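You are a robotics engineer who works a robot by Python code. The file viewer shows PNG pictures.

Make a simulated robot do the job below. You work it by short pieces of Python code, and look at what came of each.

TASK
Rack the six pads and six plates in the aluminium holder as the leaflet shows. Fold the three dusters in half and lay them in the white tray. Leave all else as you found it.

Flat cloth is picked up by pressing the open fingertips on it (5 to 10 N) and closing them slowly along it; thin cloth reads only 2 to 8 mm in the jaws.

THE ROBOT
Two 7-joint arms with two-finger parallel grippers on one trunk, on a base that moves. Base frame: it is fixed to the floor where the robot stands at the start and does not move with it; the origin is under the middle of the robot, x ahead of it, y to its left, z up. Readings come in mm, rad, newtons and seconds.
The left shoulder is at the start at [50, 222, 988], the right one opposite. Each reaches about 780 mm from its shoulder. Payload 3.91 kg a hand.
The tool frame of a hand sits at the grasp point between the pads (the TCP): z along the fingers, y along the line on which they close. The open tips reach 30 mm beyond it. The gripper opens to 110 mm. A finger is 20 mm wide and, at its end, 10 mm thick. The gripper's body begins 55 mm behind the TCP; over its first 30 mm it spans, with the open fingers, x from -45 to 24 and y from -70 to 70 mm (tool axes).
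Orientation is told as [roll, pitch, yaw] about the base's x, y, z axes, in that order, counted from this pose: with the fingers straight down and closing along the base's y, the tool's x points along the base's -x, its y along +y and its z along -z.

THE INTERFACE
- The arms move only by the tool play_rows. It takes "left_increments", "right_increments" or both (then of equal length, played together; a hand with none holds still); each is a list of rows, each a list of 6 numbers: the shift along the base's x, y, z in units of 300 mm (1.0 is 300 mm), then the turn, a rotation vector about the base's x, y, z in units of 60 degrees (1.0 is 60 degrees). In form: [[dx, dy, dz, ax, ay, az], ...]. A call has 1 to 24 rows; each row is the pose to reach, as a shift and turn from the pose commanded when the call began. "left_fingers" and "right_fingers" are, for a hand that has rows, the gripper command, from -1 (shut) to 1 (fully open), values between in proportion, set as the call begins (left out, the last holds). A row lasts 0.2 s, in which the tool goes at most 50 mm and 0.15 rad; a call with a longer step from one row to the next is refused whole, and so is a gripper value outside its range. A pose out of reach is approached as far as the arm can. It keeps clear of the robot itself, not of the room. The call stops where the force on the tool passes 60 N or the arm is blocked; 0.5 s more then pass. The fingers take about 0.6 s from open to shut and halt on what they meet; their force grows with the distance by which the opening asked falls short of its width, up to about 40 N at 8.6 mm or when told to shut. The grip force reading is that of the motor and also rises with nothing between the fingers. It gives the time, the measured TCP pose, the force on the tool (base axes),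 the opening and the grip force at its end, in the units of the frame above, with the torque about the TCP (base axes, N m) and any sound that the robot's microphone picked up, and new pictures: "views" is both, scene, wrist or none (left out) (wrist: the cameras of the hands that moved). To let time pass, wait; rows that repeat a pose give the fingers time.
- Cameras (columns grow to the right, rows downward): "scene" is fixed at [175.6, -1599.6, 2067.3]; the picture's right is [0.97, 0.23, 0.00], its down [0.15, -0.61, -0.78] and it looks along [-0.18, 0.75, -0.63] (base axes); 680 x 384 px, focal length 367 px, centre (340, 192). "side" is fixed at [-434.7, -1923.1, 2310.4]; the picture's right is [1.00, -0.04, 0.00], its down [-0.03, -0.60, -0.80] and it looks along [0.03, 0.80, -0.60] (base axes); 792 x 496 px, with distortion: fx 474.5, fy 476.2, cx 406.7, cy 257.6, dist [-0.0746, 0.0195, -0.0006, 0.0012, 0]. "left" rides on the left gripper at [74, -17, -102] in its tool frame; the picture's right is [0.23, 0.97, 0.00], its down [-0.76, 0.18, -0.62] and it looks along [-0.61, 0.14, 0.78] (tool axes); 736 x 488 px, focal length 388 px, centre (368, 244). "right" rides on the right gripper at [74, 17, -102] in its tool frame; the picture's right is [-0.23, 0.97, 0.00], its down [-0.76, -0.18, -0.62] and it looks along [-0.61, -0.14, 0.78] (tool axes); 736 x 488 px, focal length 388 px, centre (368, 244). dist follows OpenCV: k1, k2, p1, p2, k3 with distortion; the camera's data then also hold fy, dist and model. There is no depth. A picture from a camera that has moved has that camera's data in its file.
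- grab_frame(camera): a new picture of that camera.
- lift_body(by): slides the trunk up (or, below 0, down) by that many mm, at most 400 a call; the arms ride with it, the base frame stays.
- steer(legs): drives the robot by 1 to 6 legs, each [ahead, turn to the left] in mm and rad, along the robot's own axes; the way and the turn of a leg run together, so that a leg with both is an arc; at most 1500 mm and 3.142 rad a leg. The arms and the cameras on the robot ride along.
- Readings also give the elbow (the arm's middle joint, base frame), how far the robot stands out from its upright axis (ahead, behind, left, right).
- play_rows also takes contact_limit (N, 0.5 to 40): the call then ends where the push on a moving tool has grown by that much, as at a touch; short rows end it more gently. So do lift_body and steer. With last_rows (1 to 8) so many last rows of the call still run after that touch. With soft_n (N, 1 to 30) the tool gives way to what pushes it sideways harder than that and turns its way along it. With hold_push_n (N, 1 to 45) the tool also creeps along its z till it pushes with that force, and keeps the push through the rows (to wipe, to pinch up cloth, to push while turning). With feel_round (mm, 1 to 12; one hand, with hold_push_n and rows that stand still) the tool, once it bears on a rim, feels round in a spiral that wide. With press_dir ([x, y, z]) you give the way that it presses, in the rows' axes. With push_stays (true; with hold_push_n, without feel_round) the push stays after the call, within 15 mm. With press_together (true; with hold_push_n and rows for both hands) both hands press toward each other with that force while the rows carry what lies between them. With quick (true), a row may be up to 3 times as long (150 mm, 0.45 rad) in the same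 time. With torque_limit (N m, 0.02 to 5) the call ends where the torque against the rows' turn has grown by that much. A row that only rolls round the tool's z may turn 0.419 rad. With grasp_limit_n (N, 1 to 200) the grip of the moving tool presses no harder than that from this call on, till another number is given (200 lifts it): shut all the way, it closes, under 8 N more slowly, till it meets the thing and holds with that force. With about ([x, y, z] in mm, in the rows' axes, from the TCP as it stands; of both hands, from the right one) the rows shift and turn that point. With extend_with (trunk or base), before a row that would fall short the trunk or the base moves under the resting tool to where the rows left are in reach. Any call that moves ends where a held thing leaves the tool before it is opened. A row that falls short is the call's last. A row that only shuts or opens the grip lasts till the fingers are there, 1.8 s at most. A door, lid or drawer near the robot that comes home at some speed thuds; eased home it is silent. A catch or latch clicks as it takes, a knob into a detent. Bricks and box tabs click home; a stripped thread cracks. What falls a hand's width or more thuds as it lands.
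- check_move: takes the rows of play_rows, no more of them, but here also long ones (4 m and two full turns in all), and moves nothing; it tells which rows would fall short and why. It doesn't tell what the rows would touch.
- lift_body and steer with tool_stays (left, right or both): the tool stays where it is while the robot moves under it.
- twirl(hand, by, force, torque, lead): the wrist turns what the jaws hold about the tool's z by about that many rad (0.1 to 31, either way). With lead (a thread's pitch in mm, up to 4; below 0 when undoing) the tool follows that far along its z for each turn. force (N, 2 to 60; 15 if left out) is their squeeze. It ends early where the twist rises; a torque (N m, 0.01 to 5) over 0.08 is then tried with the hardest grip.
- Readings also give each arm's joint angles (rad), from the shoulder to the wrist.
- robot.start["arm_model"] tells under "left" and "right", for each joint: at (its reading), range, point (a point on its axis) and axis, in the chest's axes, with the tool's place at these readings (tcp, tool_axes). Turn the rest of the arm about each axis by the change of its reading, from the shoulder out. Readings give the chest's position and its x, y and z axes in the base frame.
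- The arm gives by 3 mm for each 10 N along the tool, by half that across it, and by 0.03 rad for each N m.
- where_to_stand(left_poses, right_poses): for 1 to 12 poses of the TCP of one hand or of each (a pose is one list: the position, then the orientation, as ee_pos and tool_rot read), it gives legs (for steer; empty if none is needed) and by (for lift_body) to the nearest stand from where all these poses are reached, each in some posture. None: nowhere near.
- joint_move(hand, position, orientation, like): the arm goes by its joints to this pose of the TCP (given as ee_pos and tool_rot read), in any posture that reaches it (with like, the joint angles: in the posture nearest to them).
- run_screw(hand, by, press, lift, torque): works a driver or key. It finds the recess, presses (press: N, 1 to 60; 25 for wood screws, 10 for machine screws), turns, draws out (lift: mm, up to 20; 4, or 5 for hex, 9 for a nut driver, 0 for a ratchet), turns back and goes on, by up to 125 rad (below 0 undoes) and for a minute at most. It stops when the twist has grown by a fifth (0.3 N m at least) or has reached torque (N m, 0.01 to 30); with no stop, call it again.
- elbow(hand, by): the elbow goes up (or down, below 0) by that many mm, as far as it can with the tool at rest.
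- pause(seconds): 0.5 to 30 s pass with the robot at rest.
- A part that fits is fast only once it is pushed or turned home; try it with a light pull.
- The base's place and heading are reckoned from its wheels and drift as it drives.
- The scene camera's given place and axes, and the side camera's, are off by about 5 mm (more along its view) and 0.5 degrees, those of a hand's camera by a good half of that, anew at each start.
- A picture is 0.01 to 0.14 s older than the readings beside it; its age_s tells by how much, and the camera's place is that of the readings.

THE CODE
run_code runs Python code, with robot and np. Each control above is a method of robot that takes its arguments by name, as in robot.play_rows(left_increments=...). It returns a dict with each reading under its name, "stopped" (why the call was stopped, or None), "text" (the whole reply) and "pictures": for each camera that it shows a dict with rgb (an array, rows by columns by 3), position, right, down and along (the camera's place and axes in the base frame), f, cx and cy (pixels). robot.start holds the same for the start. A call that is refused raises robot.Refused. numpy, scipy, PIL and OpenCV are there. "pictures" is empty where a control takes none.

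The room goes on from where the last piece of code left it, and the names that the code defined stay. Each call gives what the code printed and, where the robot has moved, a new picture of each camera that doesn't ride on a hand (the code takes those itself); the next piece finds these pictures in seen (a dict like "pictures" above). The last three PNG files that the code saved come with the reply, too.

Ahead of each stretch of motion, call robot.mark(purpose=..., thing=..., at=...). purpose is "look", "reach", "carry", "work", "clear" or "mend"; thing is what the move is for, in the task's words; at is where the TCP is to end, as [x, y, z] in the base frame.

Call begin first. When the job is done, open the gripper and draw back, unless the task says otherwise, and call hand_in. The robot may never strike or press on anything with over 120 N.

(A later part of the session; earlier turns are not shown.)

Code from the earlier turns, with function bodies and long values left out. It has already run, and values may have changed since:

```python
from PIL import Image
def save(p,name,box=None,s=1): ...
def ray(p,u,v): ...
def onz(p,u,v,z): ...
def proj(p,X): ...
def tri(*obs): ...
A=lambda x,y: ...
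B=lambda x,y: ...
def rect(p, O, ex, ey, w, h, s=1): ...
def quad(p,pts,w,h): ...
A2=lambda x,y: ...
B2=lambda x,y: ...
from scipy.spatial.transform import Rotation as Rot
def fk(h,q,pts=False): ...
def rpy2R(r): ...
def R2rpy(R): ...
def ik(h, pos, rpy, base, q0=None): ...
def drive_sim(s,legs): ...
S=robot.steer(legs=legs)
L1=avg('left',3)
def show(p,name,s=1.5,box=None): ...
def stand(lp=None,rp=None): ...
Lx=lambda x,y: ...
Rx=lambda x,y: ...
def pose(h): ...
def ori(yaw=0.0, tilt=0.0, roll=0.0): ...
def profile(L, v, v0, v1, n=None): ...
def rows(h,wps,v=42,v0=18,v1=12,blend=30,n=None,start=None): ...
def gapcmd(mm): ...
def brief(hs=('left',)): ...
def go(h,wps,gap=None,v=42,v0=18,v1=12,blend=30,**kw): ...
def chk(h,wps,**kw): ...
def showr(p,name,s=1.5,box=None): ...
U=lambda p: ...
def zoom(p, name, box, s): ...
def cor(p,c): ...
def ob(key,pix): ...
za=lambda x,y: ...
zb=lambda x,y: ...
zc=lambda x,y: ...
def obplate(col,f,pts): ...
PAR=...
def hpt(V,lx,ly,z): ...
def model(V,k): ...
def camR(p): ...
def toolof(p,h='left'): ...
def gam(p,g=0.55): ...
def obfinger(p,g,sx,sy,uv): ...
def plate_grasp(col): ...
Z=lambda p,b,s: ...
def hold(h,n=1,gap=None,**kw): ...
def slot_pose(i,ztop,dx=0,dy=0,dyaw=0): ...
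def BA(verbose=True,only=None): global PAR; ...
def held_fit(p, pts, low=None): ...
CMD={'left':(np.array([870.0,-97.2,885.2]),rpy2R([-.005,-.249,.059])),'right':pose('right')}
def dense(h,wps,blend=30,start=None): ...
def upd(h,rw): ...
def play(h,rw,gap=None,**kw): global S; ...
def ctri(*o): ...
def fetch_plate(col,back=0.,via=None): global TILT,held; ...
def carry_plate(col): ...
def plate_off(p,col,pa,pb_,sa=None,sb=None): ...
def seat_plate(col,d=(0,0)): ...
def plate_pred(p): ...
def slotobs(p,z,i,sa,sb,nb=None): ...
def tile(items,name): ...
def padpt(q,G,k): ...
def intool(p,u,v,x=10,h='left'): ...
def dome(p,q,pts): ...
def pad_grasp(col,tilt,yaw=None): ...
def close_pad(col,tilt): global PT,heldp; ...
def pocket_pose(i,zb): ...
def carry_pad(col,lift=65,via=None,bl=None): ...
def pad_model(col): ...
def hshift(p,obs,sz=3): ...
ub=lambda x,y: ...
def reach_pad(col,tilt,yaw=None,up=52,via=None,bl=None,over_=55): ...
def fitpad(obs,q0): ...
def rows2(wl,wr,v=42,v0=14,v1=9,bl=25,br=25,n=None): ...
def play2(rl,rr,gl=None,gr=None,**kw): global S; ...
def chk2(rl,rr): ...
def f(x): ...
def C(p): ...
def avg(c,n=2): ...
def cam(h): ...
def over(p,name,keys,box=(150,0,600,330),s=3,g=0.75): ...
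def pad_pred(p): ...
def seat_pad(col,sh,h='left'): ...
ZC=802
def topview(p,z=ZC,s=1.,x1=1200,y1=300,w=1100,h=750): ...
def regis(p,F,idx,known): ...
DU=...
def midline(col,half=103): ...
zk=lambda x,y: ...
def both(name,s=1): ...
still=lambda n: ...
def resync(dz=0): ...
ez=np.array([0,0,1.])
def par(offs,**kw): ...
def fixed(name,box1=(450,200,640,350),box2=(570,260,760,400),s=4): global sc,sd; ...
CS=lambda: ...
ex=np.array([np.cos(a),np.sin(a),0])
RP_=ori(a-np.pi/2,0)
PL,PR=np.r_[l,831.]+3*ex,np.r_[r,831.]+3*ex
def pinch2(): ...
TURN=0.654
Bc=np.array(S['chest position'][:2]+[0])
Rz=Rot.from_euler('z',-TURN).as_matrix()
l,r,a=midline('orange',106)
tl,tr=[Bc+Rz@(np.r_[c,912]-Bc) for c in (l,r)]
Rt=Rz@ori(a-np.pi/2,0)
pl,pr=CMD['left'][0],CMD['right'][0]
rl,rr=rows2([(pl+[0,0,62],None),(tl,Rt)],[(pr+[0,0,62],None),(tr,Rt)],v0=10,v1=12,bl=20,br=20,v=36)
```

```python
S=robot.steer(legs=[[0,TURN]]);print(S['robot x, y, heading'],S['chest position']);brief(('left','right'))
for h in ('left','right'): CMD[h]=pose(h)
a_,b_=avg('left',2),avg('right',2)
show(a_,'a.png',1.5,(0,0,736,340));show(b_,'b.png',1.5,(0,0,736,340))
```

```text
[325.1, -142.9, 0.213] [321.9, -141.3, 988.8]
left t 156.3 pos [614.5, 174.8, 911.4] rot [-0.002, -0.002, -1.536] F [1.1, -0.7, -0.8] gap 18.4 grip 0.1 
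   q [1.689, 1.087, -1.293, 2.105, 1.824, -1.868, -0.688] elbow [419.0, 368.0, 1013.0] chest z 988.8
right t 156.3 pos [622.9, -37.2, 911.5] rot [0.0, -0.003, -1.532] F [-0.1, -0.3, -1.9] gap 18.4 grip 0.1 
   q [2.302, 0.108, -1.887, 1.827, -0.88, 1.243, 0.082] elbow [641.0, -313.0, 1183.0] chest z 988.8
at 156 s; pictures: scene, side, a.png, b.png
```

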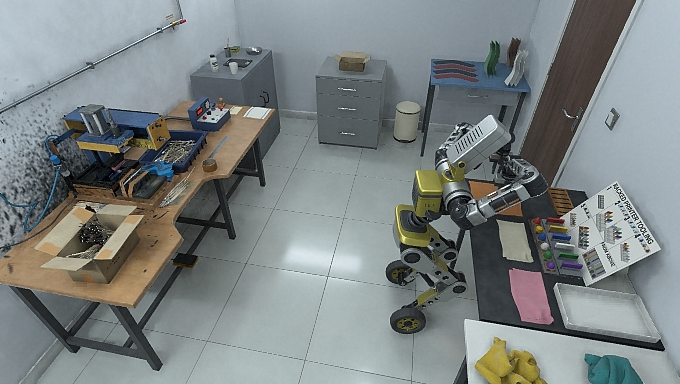

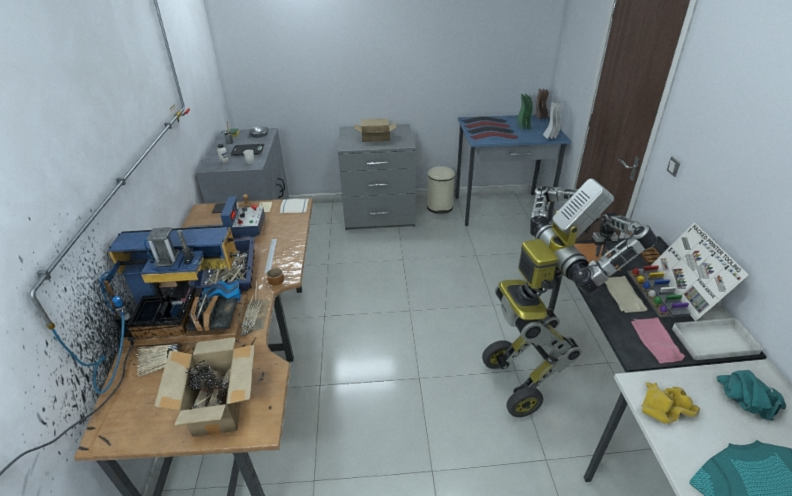

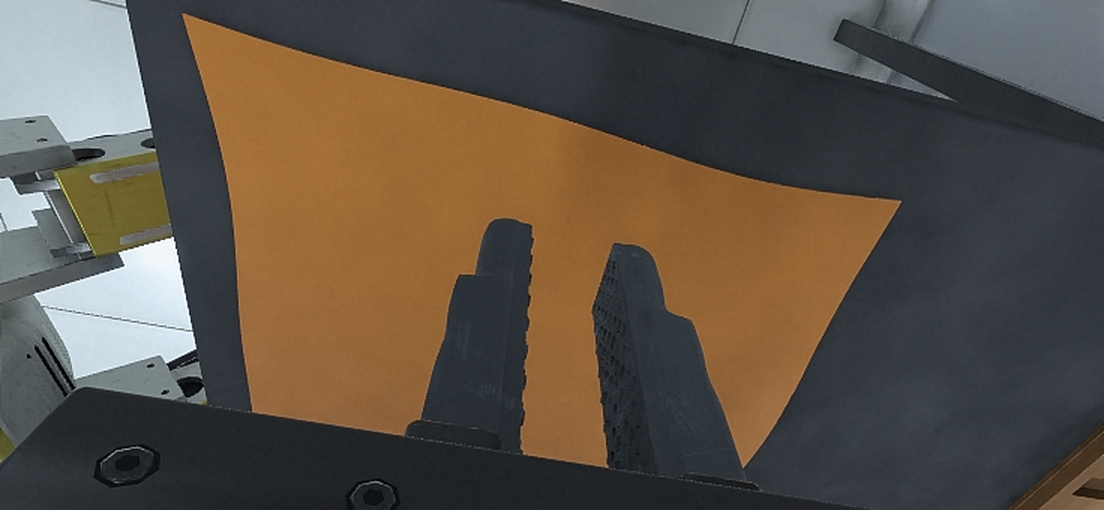

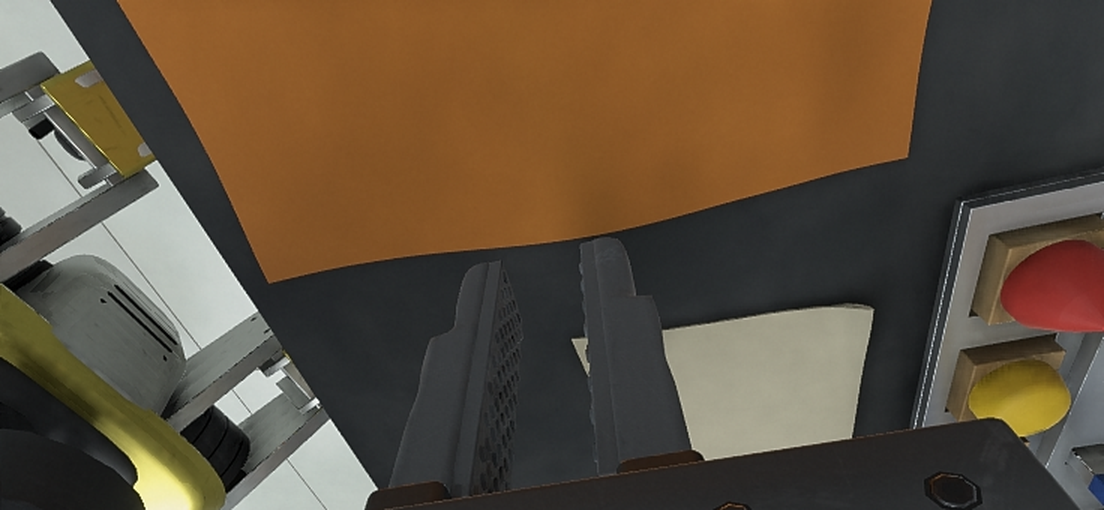

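```python
D=np.array([onz(C(a_),183/1.5,13/1.5,ZC),onz(C(a_),903/1.5,201/1.5,ZC),onz(C(b_),909/1.5,157/1.5,ZC),onz(C(b_),269/1.5,283/1.5,ZC)])[:,:2];print(D-DU['orange'],D)
print('holder front-left corner',onz(C(b_),960/1.5,201/1.5,810.7),hpt(PAR,-78-28,28,810.7))
DU['orange']=D
l,r,a=midline('orange',107);ex=np.array([np.cos(a),np.sin(a),0]);RP_=ori(a-np.pi/2,0)
PL,PR=np.r_[l,831.]+2*ex,np.r_[r,831.]+2*ex
rl,rr=par([(0,3)],v=28,v0=14,v1=7)
assert chk2(rl,rr)
play2(rl,rr,46,46)
robot.mark(purpose='work',thing='the orange duster',at=(PL+105*ex+8*ez).tolist())
pinch2()
a_,b_=both('a.png')
assert all(1.5<S[h+'_finger_gap']<9 for h in ('left','right'))
rl,rr=par([(0,50),(-22,115)],v=22,v0=8,v1=8)
assert chk2(rl,rr)
play2(rl,rr);resync()
a_,b_=both('b.png')
```

```text
[[ 3.4 -4.6]
 [ 4.1 -5.1]
 [ 3.1 -3.9]
 [ 2.  -5.5]] [[489.4 188.4]
 [741.1 192.9]
 [751.1 -55.9]
 [499.  -60.5]]
holder front-left corner [767.5 -72.1 810.7] [769.8 -75.6 810.7]
5 rows: every row is in reach
left t 157.6 pos [618.0, 173.3, 833.7] rot [-0.002, -0.002, -1.536] F [0.8, -0.4, -1.5] gap 46.5 grip 0.2 
   q [1.513, 1.121, -1.375, 2.168, 1.634, -1.703, -0.703] elbow [412.0, 371.0, 984.0] chest z 988.8
right t 157.6 pos [626.0, -40.4, 833.6] rot [-0.002, -0.003, -1.532] F [0.3, -1.2, -0.5] gap 46.2 grip 0.2 
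   q [2.189, 0.059, -2.011, 1.899, -1.035, 1.068, 0.161] elbow [660.0, -295.0, 1155.0] chest z 988.8
   ["left joints allow a turn about the tool's z of: [2.269, -3.665]", "right joints allow a turn about the tool's z of: [2.793, -3.316]"]
left t 158.4 pos [617.9, 173.2, 831.4] rot [0.0, -0.002, -1.536] F [1.7, -1.3, 7.6] gap 46.5 grip 0.0 
   q [1.504, 1.122, -1.377, 2.168, 1.625, -1.696, -0.703] elbow [411.0, 371.0, 983.0] chest z 989.2
right t 158.4 pos [625.9, -40.4, 831.4] rot [0.0, -0.003, -1.532] F [0.3, -2.9, 9.5] gap 46.2 grip 0.1 
   q [2.183, 0.056, -2.016, 1.899, -1.042, 1.061, 0.162] elbow [661.0, -294.0, 1153.0] chest z 989.2
   ["left joints allow a turn about the tool's z of: [2.269, -3.665]", "right joints allow a turn about the tool's z of: [2.967, -3.316]"]
left t 161.4 pos [617.9, 172.7, 831.4] rot [0.002, 0.002, -1.529] F [-0.3, 1.2, 9.2] gap 2.3 grip 25.0 
   q [1.503, 1.121, -1.374, 2.169, 1.623, -1.7, -0.693] elbow [412.0, 371.0, 983.0] chest z 988.9
right t 161.4 pos [626.1, -40.1, 831.5] rot [-0.002, 0.003, -1.529] F [-0.9, 1.2, 5.6] gap 2.3 grip 24.8 
   q [2.182, 0.061, -2.014, 1.901, -1.044, 1.058, 0.161] elbow [662.0, -295.0, 1153.0] chest z 988.9
   ["left joints allow a turn about the tool's z of: [2.269, -3.665]", "right joints allow a turn about the tool's z of: [2.967, -3.316]"]
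7 rows: every row is in reach
left t 163.2 pos [596.1, 172.3, 946.1] rot [-0.002, -0.002, -1.529] F [0.3, -1.9, -2.2] gap 2.3 grip 24.9 
   q [1.806, 1.098, -1.29, 2.117, 1.937, -1.923, -0.642] elbow [413.0, 368.0, 1030.0] chest z 988.9
right t 163.2 pos [604.7, -42.0, 946.7] rot [-0.002, 0.002, -1.531] F [-0.4, 0.5, -2.3] gap 2.3 grip 24.6 
   q [2.356, 0.138, -1.806, 1.836, -0.822, 1.314, 0.103] elbow [631.0, -324.0, 1196.0] chest z 988.9
   ["left joints allow a turn about the tool's z of: [2.269, -3.665]", "right joints allow a turn about the tool's z of: [2.269, -3.316]"]
at 163 s; pictures: scene, side, a.png, b.png
```

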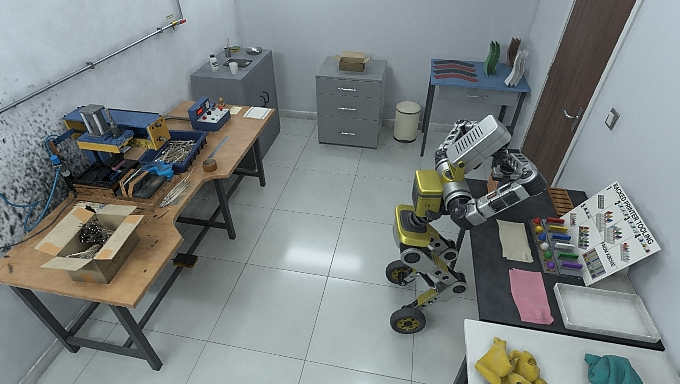

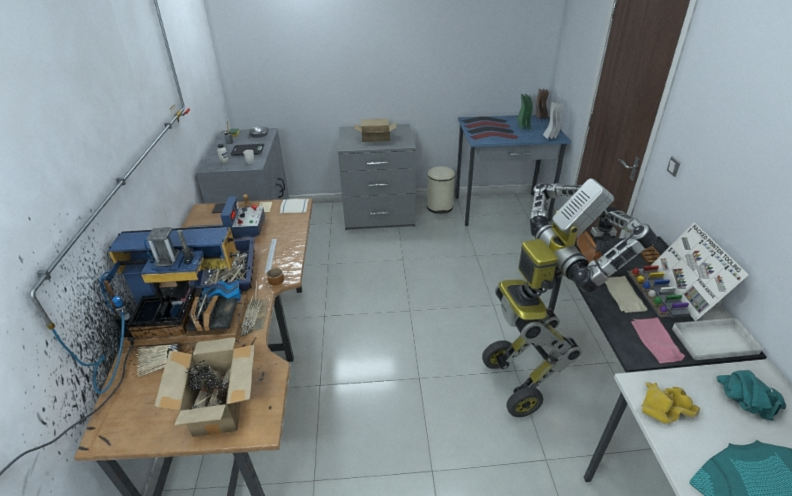

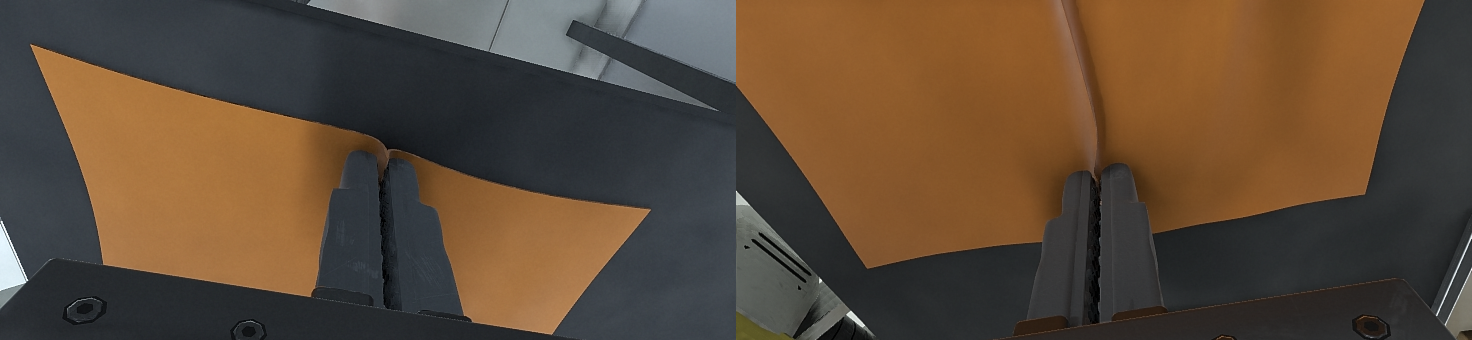

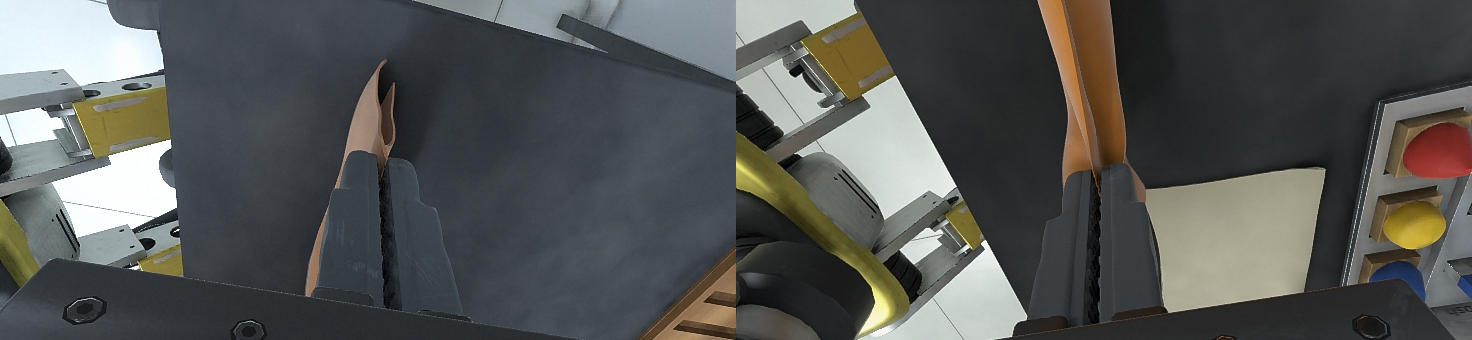

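```python
rl,rr=par([(9,97),(109,9)],v=15,v0=8,v1=5,bl=15,br=15)
assert chk2(rl,rr)
play2(rl,rr)
a_,b_=both('a.png')
robot.mark(purpose='clear',thing='the orange duster',at=(CMD['left'][0]+[0,0,60]).tolist())
play2(still(1),still(1),18,18)
pl,pr=CMD['left'][0],CMD['right'][0]
RK=ori(a,0)
rl,rr=rows2([(pl+[0,0,55],None),([690,240,930],ori(-1.0,0.1))],[(pr+[0,0,50],None),([682,-48,895],RK)],v0=10,v1=12,bl=20,br=20,v=42)
assert chk2(rl,rr)
robot.mark(purpose='reach',thing='the folded orange duster',at=[682,-48,832])
play2(rl,rr)
a_,b_=avg('left',2),avg('right',2)
show(a_,'b.png',1.5,(0,0,736,340));show(b_,'c.png',2,(0,0,736,340))
```

```text
13 rows: every row is in reach
left t 167.7 pos [726.6, 178.0, 840.0] rot [-0.003, 0.0, -1.529] F [0.3, -1.0, -1.3] gap 2.3 grip 25.2 
   q [1.587, 0.84, -1.457, 1.702, 1.6, -1.696, -0.878] elbow [488.0, 335.0, 994.0] chest z 988.7
right t 167.7 pos [735.3, -35.6, 839.7] rot [-0.003, 0.0, -1.531] F [-1.8, -0.4, 1.1] gap 2.3 grip 25.0 
   q [2.054, 0.108, -2.04, 1.545, -1.04, 1.22, -0.173] elbow [683.0, -305.0, 1119.0] chest z 988.7
   ["left joints allow a turn about the tool's z of: [2.094, -3.84]", "right joints allow a turn about the tool's z of: [3.491, -2.967]"]
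left t 172.9 pos [726.6, 178.2, 839.9] rot [-0.003, 0.0, -1.529] F [0.9, 0.3, -1.5] gap 18.4 grip 0.1 
   q [1.587, 0.84, -1.457, 1.703, 1.599, -1.696, -0.878] elbow [488.0, 335.0, 994.0] chest z 988.7
right t 172.9 pos [735.2, -36.0, 839.9] rot [-0.003, 0.0, -1.531] F [-1.0, -0.9, -0.5] gap 18.4 grip 0.1 
   q [2.056, 0.11, -2.04, 1.546, -1.042, 1.22, -0.173] elbow [683.0, -305.0, 1119.0] chest z 988.7
   ["left joints allow a turn about the tool's z of: [2.094, -3.84]", "right joints allow a turn about the tool's z of: [3.491, -2.967]"]
16 rows: every row is in reach
left t 176.6 pos [689.7, 241.1, 930.1] rot [-0.005, -0.103, -0.997] F [0.7, -1.4, -1.0] gap 18.4 grip 0.1 
   q [1.728, 1.045, -1.351, 1.702, 1.759, -1.826, -0.508] elbow [430.0, 363.0, 1020.0] chest z 989.7
right t 176.6 pos [681.8, -47.9, 894.2] rot [-0.002, -0.002, 0.042] F [0.1, -1.8, -2.6] gap 18.4 grip 0.0 
   q [2.025, 0.216, -1.754, 1.73, -1.143, 1.433, -1.525] elbow [688.0, -335.0, 1116.0] chest z 989.7
   ["left joints allow a turn about the tool's z of: [2.443, -3.491]", "right joints allow a turn about the tool's z of: [5.236, -1.571]"]
at 177 s; pictures: scene, side, a.png, b.png, c.png
```

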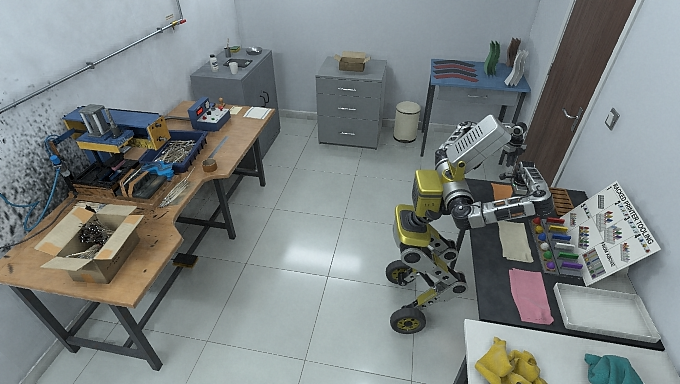

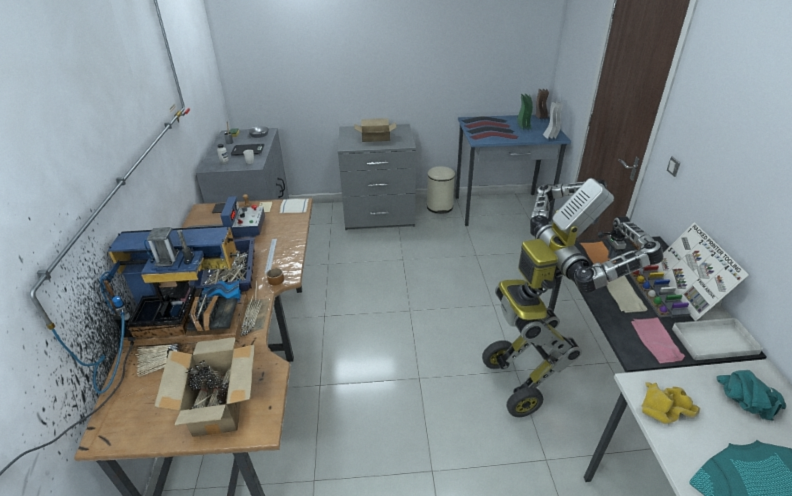

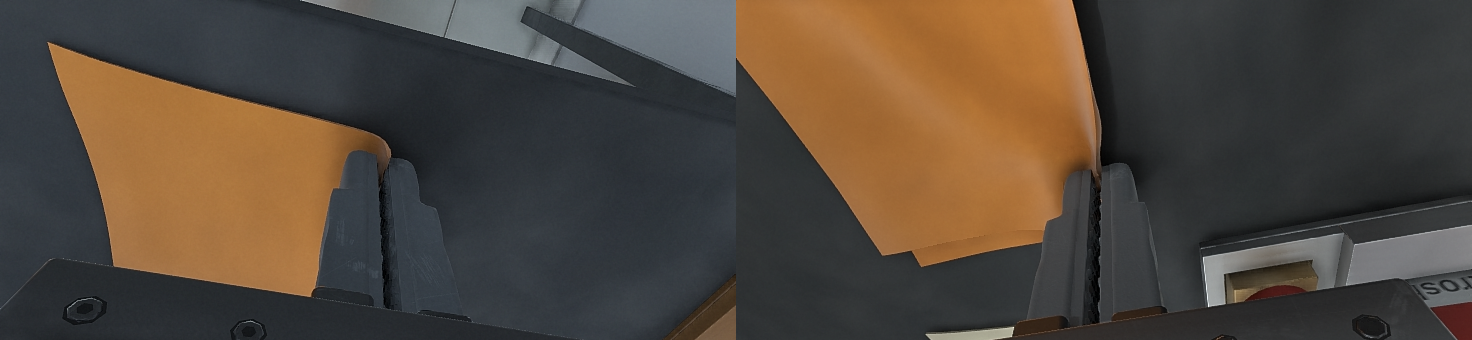

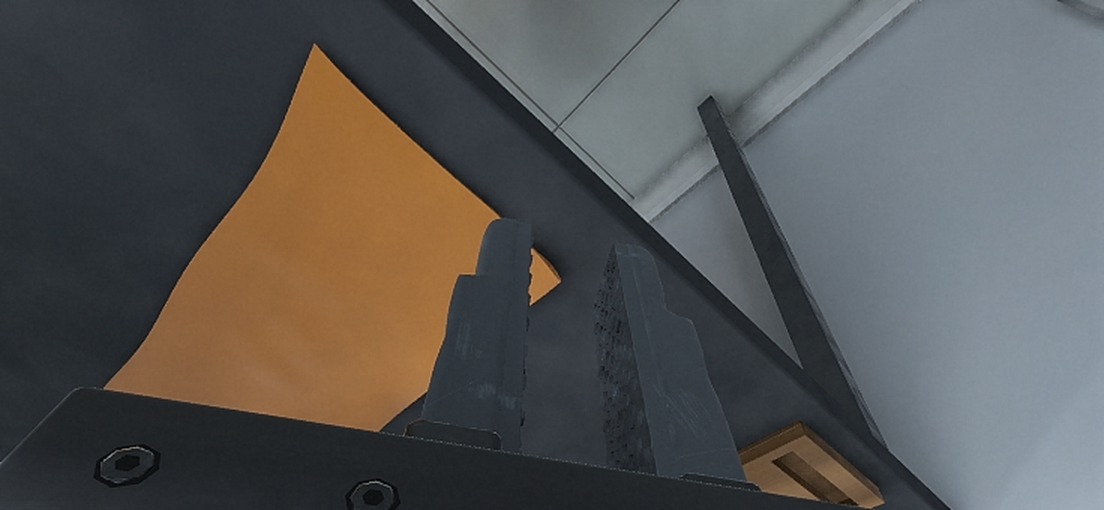

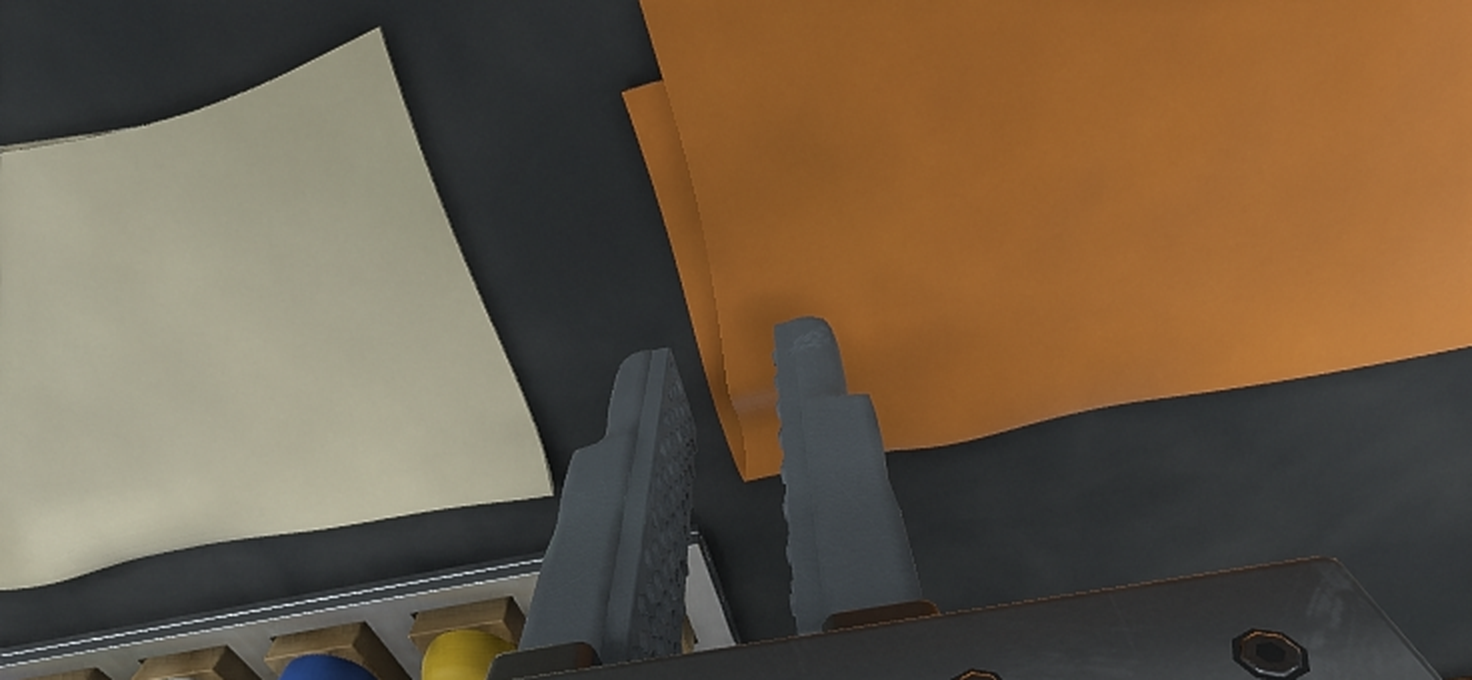

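```python
cb=C(b_)
E=[onz(cb,x/2,y/2,ZC+1) for x,y in ((622,92),(746,481),(641,0),(690,200),(712,290),(672,250))];print(np.array(E))
print('cream corners',onz(cb,381/2,27/2,ZC+1),onz(cb,553/2,495/2,ZC+1),'holder corner',onz(cb,699/2,542/2,810.7),'old frame',onz(C(L1),*za(1107,68)[1:],810.7))
print('orange left end',onz(C(a_),315/1.5,44/1.5,ZC+1),onz(C(a_),561/1.5,281/1.5,ZC+1))
sc,sd=avg('scene',6),avg('side',6);c1,c2=CS()
ims=[]
for z in (804,838):
    ims.append(np.hstack([rect(c,[1200,-400,z],[0,-1,0],[-1,0,0],330,440,1.6) for c in (c1,c2)]))
from PIL import ImageDraw
im=Image.fromarray(np.vstack(ims));d=ImageDraw.Draw(im)
for k in range(2):
    for j in range(2):
        for x in range(800,1200,50): d.text((j*528+2,k*704+(1200-x)*1.6-5),str(x)+' -',fill=(255,255,0))
        for y in range(-450,-730,-50): d.text((j*528+(-400-y)*1.6-1,k*704+2),'|'+str(y),fill=(255,255,0))
im.save('a.png')
tile([(sc,(545,272,675,355),7),(sd,(662,308,777,372),7)],'b.png')
```

```text
[[639.1 -65.6 803. ]
 [754.4 -58.2 803. ]
 [622.7 -56.7 803. ]
 [665.4 -55.9 803. ]
 [689.5 -55.5 803. ]
 [676.9 -63.3 803. ]]
cream corners [ 617.  -113.2  803. ] [ 748.6 -120.2  803. ] holder corner [770.4 -76.7 810.7] old frame [770.  -71.7 810.7]
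orange left end [612.9 192.9 803. ] [742.6 185.8 803. ]
at 177 s; pictures: a.png, b.png
```

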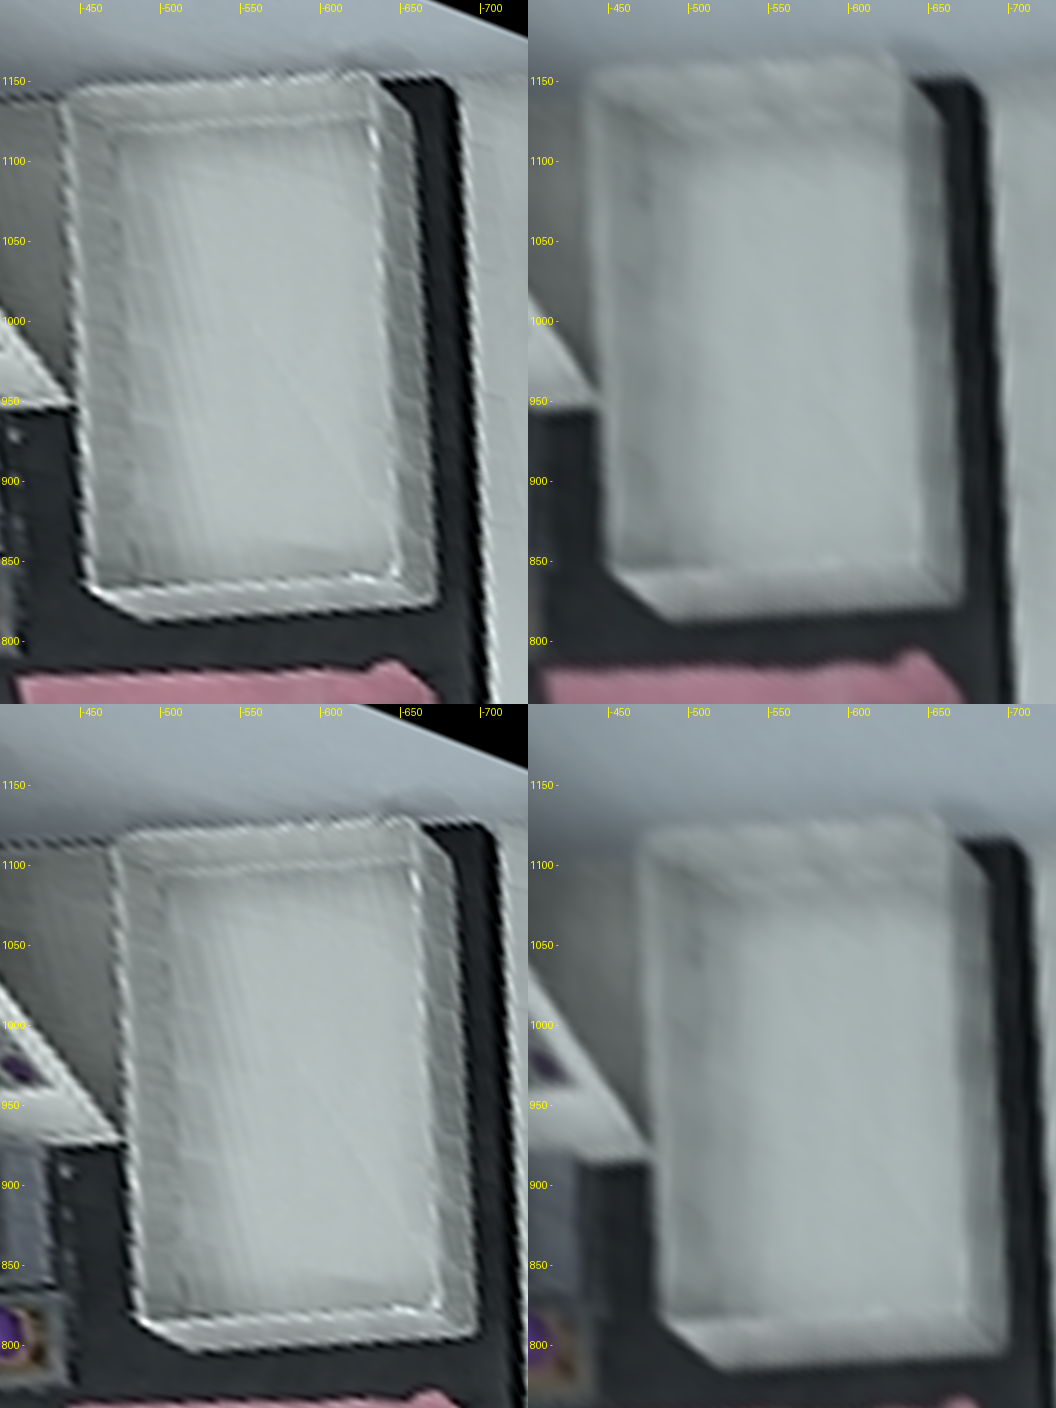

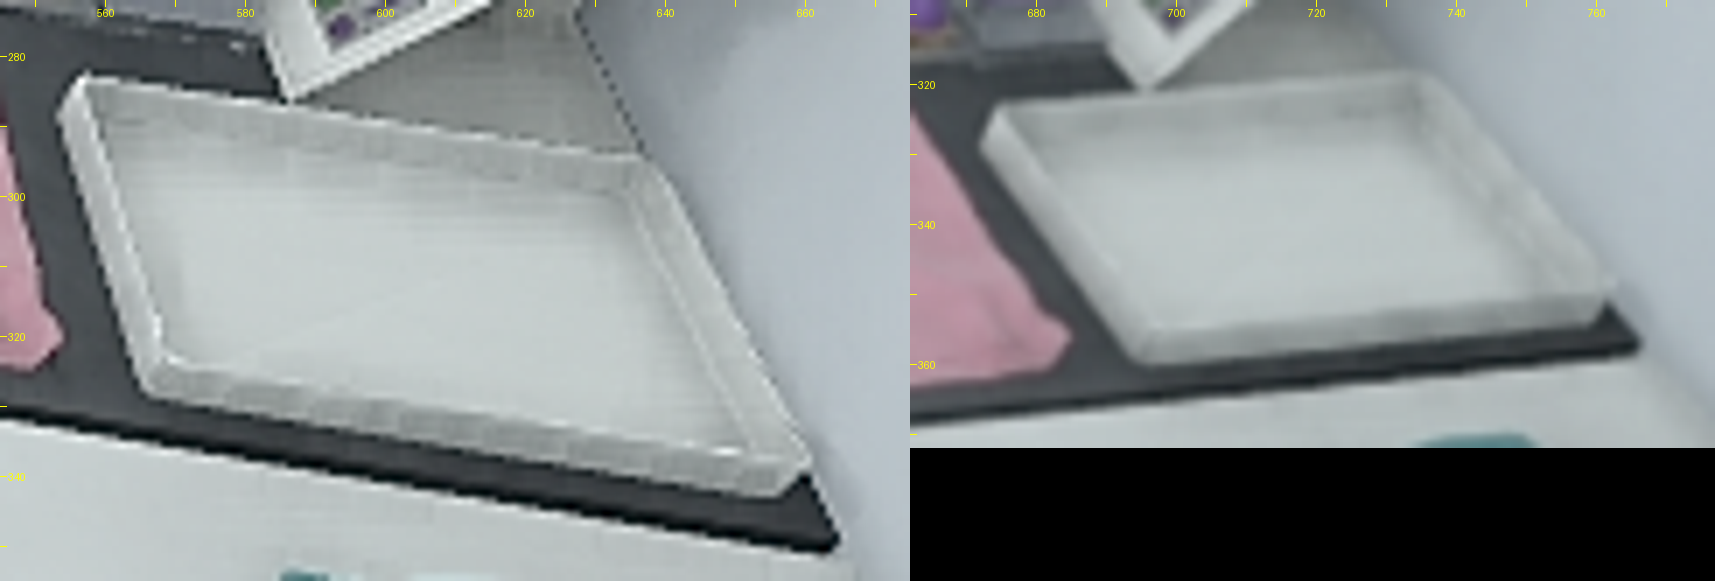

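```python
def pinch1(h='right',push=7.5):
    play(h,still(3),hold_push_n=push)
    play(h,still(5),0,hold_push_n=push,grasp_limit_n=25)
    p,R=pose(h);CMD[h]=(p+[0,0,-3.5],CMD[h][1])
G=np.array([684,-26.,835.5]);RK=ori(0.045,0)
go('right',[(G+[0,0,22],RK),(G,RK)],gap=40,v=24,v0=12,v1=7,blend=12)
q0=cam('right')
pinch1()
q1=avg('right',2)
Image.fromarray(np.vstack([q0['rgb'][:340],q1['rgb'][:340]])).resize((1472,1360),Image.LANCZOS).save('a.png')
```

```text
right t 178.0 pos [683.4, -25.9, 834.8] rot [-0.002, 0.0, 0.042] F [-1.2, 0.1, 0.9] gap 40.2 grip 0.2 
   q [1.915, 0.133, -1.826, 1.689, -1.248, 1.339, -1.494] elbow [698.0, -307.0, 1085.0] chest z 989.7
   ["right joints allow a turn about the tool's z of: [5.236, -1.571]"]
right t 178.8 pos [683.4, -25.8, 832.2] rot [-0.002, -0.002, 0.042] F [-1.3, -0.8, 6.9] gap 40.2 grip 0.3 
   q [1.911, 0.131, -1.829, 1.689, -1.253, 1.335, -1.492] elbow [698.0, -307.0, 1084.0] chest z 989.8
   ["right joints allow a turn about the tool's z of: [5.236, -1.571]"]
right t 181.6 pos [683.7, -26.4, 832.0] rot [0.0, -0.003, 0.042] F [-0.6, -3.5, 7.5] gap 2.3 grip 24.6 
   q [1.909, 0.133, -1.827, 1.693, -1.257, 1.333, -1.491] elbow [697.9, -308.0, 1084.0] chest z 989.7
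   ["right joints allow a turn about the tool's z of: [5.236, -1.571]"]
at 182 s; pictures: scene, side, a.png
```

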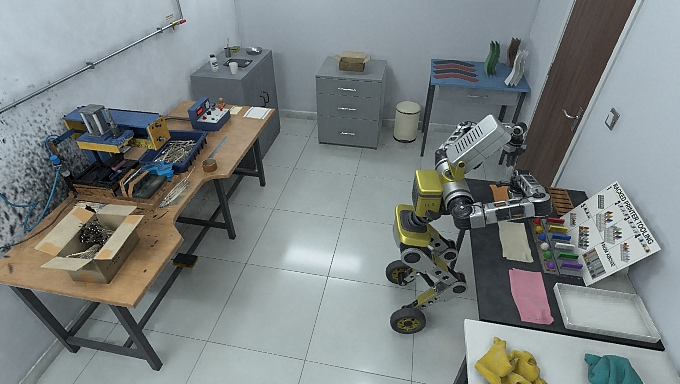

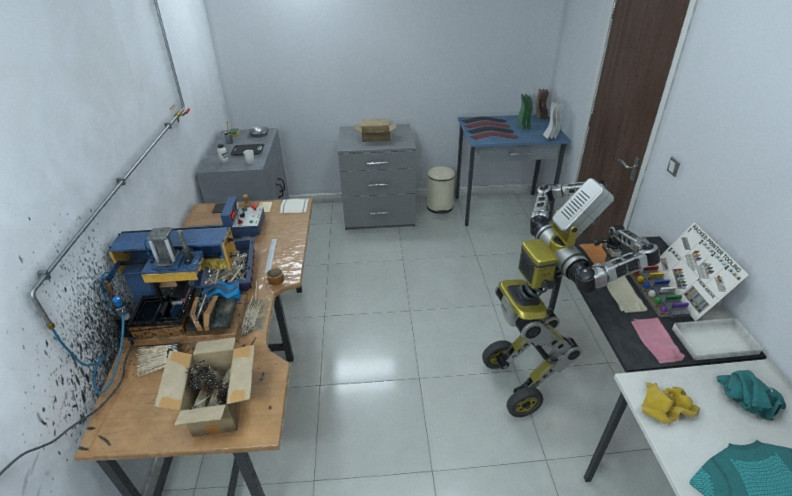

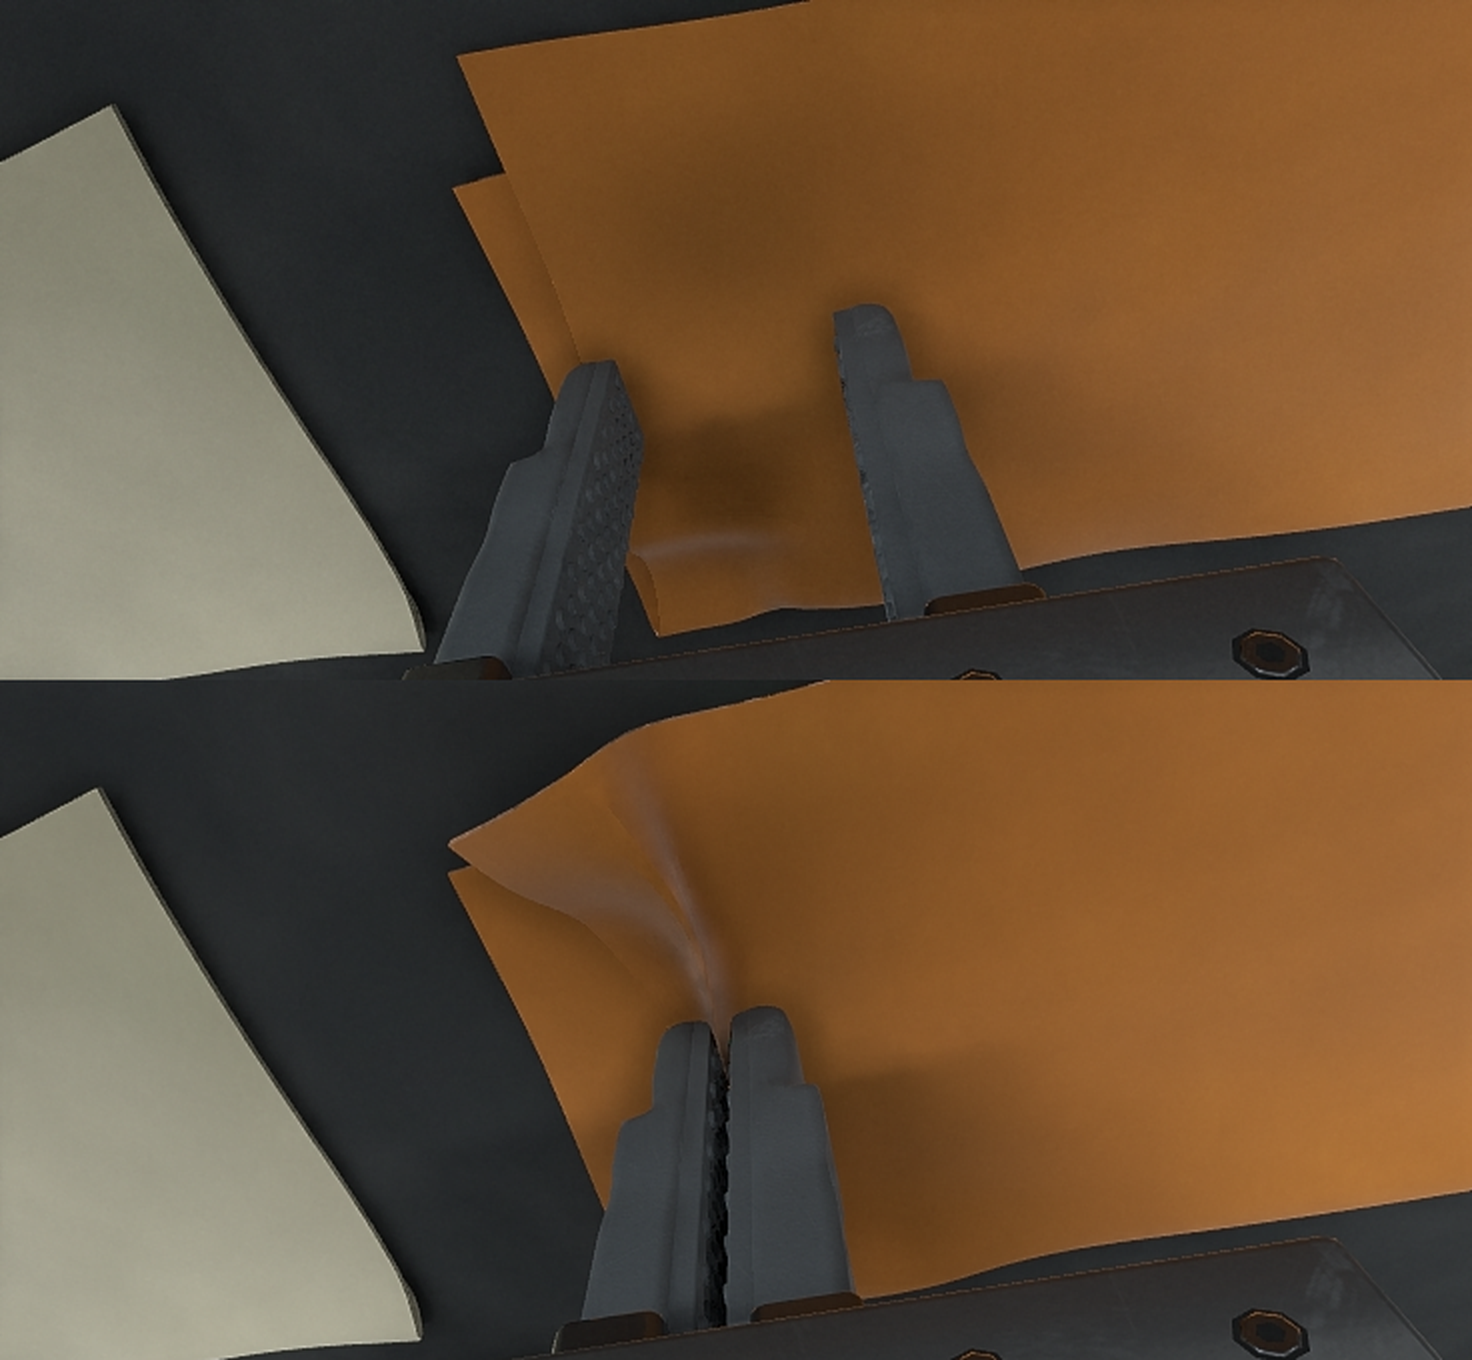

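```python
robot.mark(purpose='mend',thing='the folded orange duster, of which only the top layer was caught',at=[684,-36,832])
play('right',still(2),40,hold_push_n=5)
p,R=pose('right');CMD['right']=(p+[0,0,-2.5],CMD['right'][1])
RK2=ori(0.045,0,0.02);print(RK2[:,1],RK2[:,2])
go('right',[(np.r_[p[:2],840],RK),(np.array([684,-35.,840]),RK2)],v=8,v0=6,v1=5,blend=3)
q2=avg('right',2);l2=avg('left',2)
show(q2,'a.png',2,(0,0,736,340));show(l2,'b.png',1.5,(0,0,736,340))
```

```text
right t 182.4 pos [683.5, -24.7, 832.3] rot [0.0, -0.005, 0.042] F [-1.2, 1.1, 5.2] gap 39.8 grip 0.0 
   q [1.909, 0.129, -1.827, 1.689, -1.258, 1.333, -1.489] elbow [698.0, -306.0, 1084.0] chest z 989.7
   ["right joints allow a turn about the tool's z of: [5.236, -1.571]"]
[-0.  1.  0.] [-0.  0. -1.]
right t 183.6 pos [684.7, -36.3, 839.9] rot [0.019, -0.002, 0.047] F [0.3, 0.1, -1.3] gap 40.2 grip 0.1 
   q [1.92, 0.183, -1.813, 1.735, -1.255, 1.332, -1.499] elbow [699.0, -323.0, 1087.0] chest z 989.7
   ["right joints allow a turn about the tool's z of: [5.236, -1.571]"]
at 184 s; pictures: scene, side, a.png, b.png
```

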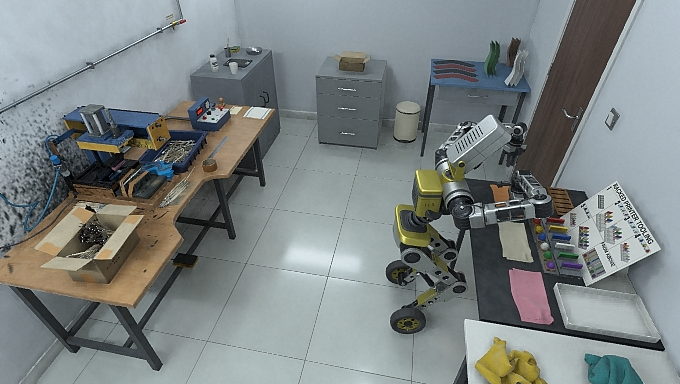

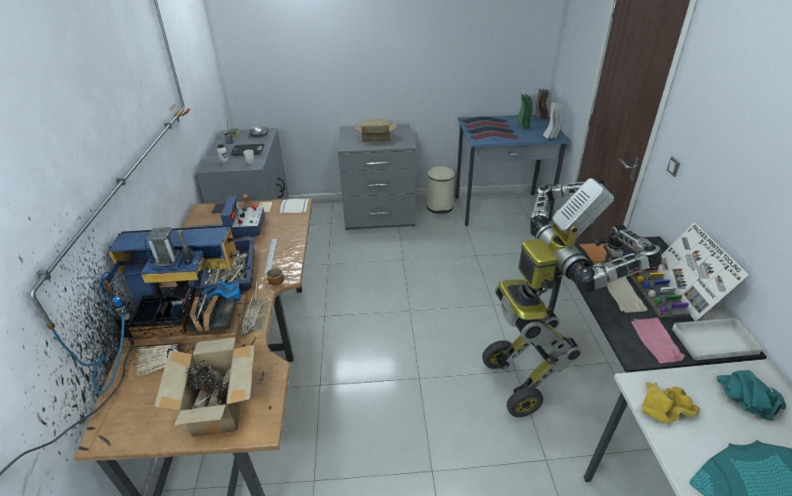

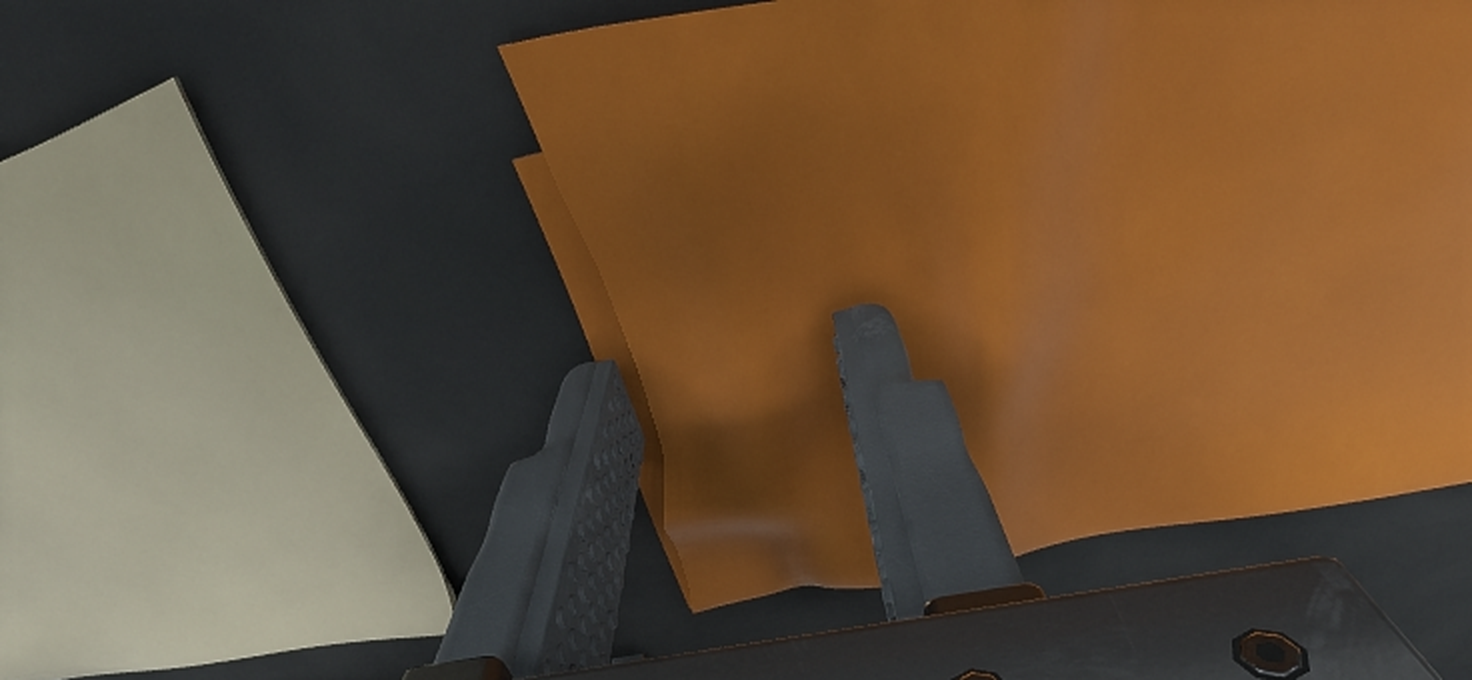

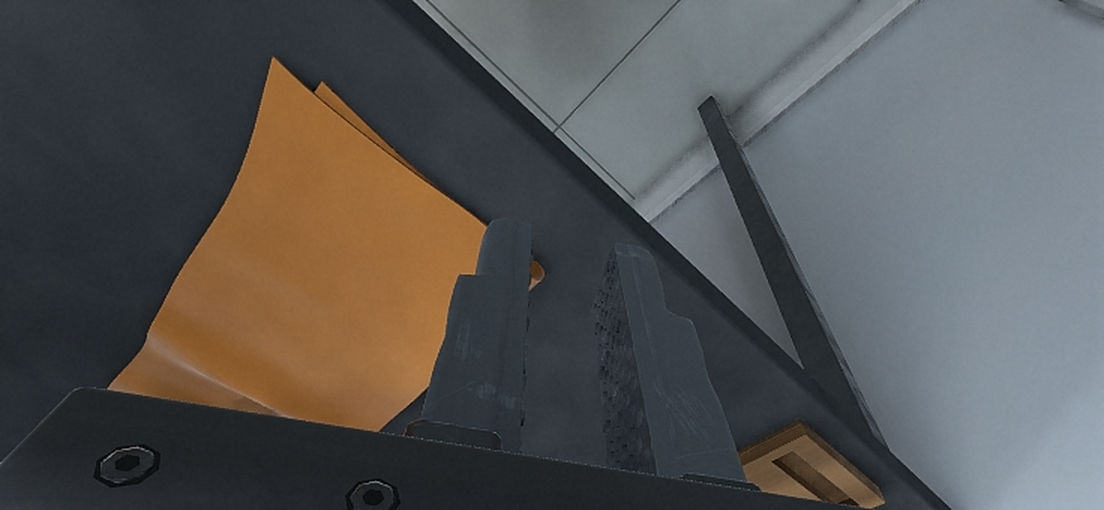

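```python
cb=C(q2);print('bottom edge',[onz(cb,x/2,y/2,801.4) for x,y in ((512,160),(594,358),(641,495))]);print('top edge',[onz(cb,x/2,y/2,802.6) for x,y in ((598,270),(637,370),(662,450))])
t_,R_=toolof(q2,'right');print('outer finger inner face',t_+R_@[0,-(40.2+2.4)/2,29.8])
```

```text
bottom edge [array([639.3, -65.8, 801.4]), array([678.9, -63.3, 801.4]), array([715.5, -63.2, 801.4])]
top edge [array([660.7, -56.8, 802.6]), array([682.6, -55.2, 802.6]), array([703.1, -55.1, 802.6])]
outer finger inner face [685.6 -57.  809.8]
at 184 s; pictures: none, as the robot has not moved
```

```python
def scoop(yaw,shift=16,mid=22):
    h='right';p,R=CMD[h]
    go(h,[(np.r_[p[:2],834.5],R)],v=8,v0=6,v1=5) if p[2]>836 else None
    play(h,still(3),hold_push_n=7.5)
    e=np.array([-np.sin(yaw),np.cos(yaw),0])
    play(h,[list(e*shift*k/300)+[0,0,0] for k in (0.25,0.5,0.75,1.0)],mid,hold_push_n=7.5)
    m=cam(h)
    play(h,still(2),0,hold_push_n=7.5,grasp_limit_n=25)
    p,R=pose(h);CMD[h]=(p+[0,0,-3.5],CMD[h][1])
    return m,avg(h,2)
q0,q1=scoop(0.045)
Image.fromarray(np.vstack([q0['rgb'][:340],q1['rgb'][:340]])).resize((1472,1360),Image.LANCZOS).save('a.png')
```

```text
right t 184.3 pos [684.1, -36.1, 833.8] rot [0.019, 0.0, 0.049] F [-0.8, 0.1, -1.0] gap 40.2 grip 0.0 
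   q [1.909, 0.182, -1.822, 1.738, -1.265, 1.321, -1.496] elbow [700.0, -322.0, 1084.0] chest z 989.7
   ["right joints allow a turn about the tool's z of: [5.236, -1.571]"]
right t 185.1 pos [683.9, -35.8, 832.2] rot [0.016, -0.004, 0.047] F [-1.3, -1.5, 10.5] gap 40.5 grip 0.4 
   q [1.906, 0.178, -1.824, 1.737, -1.272, 1.321, -1.492] elbow [700.0, -321.0, 1083.0] chest z 989.9
   ["right joints allow a turn about the tool's z of: [5.236, -1.571]"]
right t 186.3 pos [683.7, -21.9, 831.8] rot [0.012, -0.007, 0.045] F [-1.1, -5.5, 8.5] gap 20.7 grip 0.6 
   q [1.899, 0.129, -1.819, 1.686, -1.269, 1.33, -1.492] elbow [699.0, -306.0, 1081.0] chest z 989.7
   ["right joints allow a turn about the tool's z of: [5.236, -1.571]"]
right t 188.1 pos [683.3, -19.9, 834.4] rot [0.019, -0.002, 0.045] F [-1.2, -2.3, 9.2] gap 5.1 grip 24.9 
   q [1.899, 0.127, -1.812, 1.681, -1.264, 1.332, -1.494] elbow [699.0, -306.0, 1081.0] chest z 989.7
   ["right joints allow a turn about the tool's z of: [5.236, -1.571]"]
at 188 s; pictures: scene, side, a.png
```

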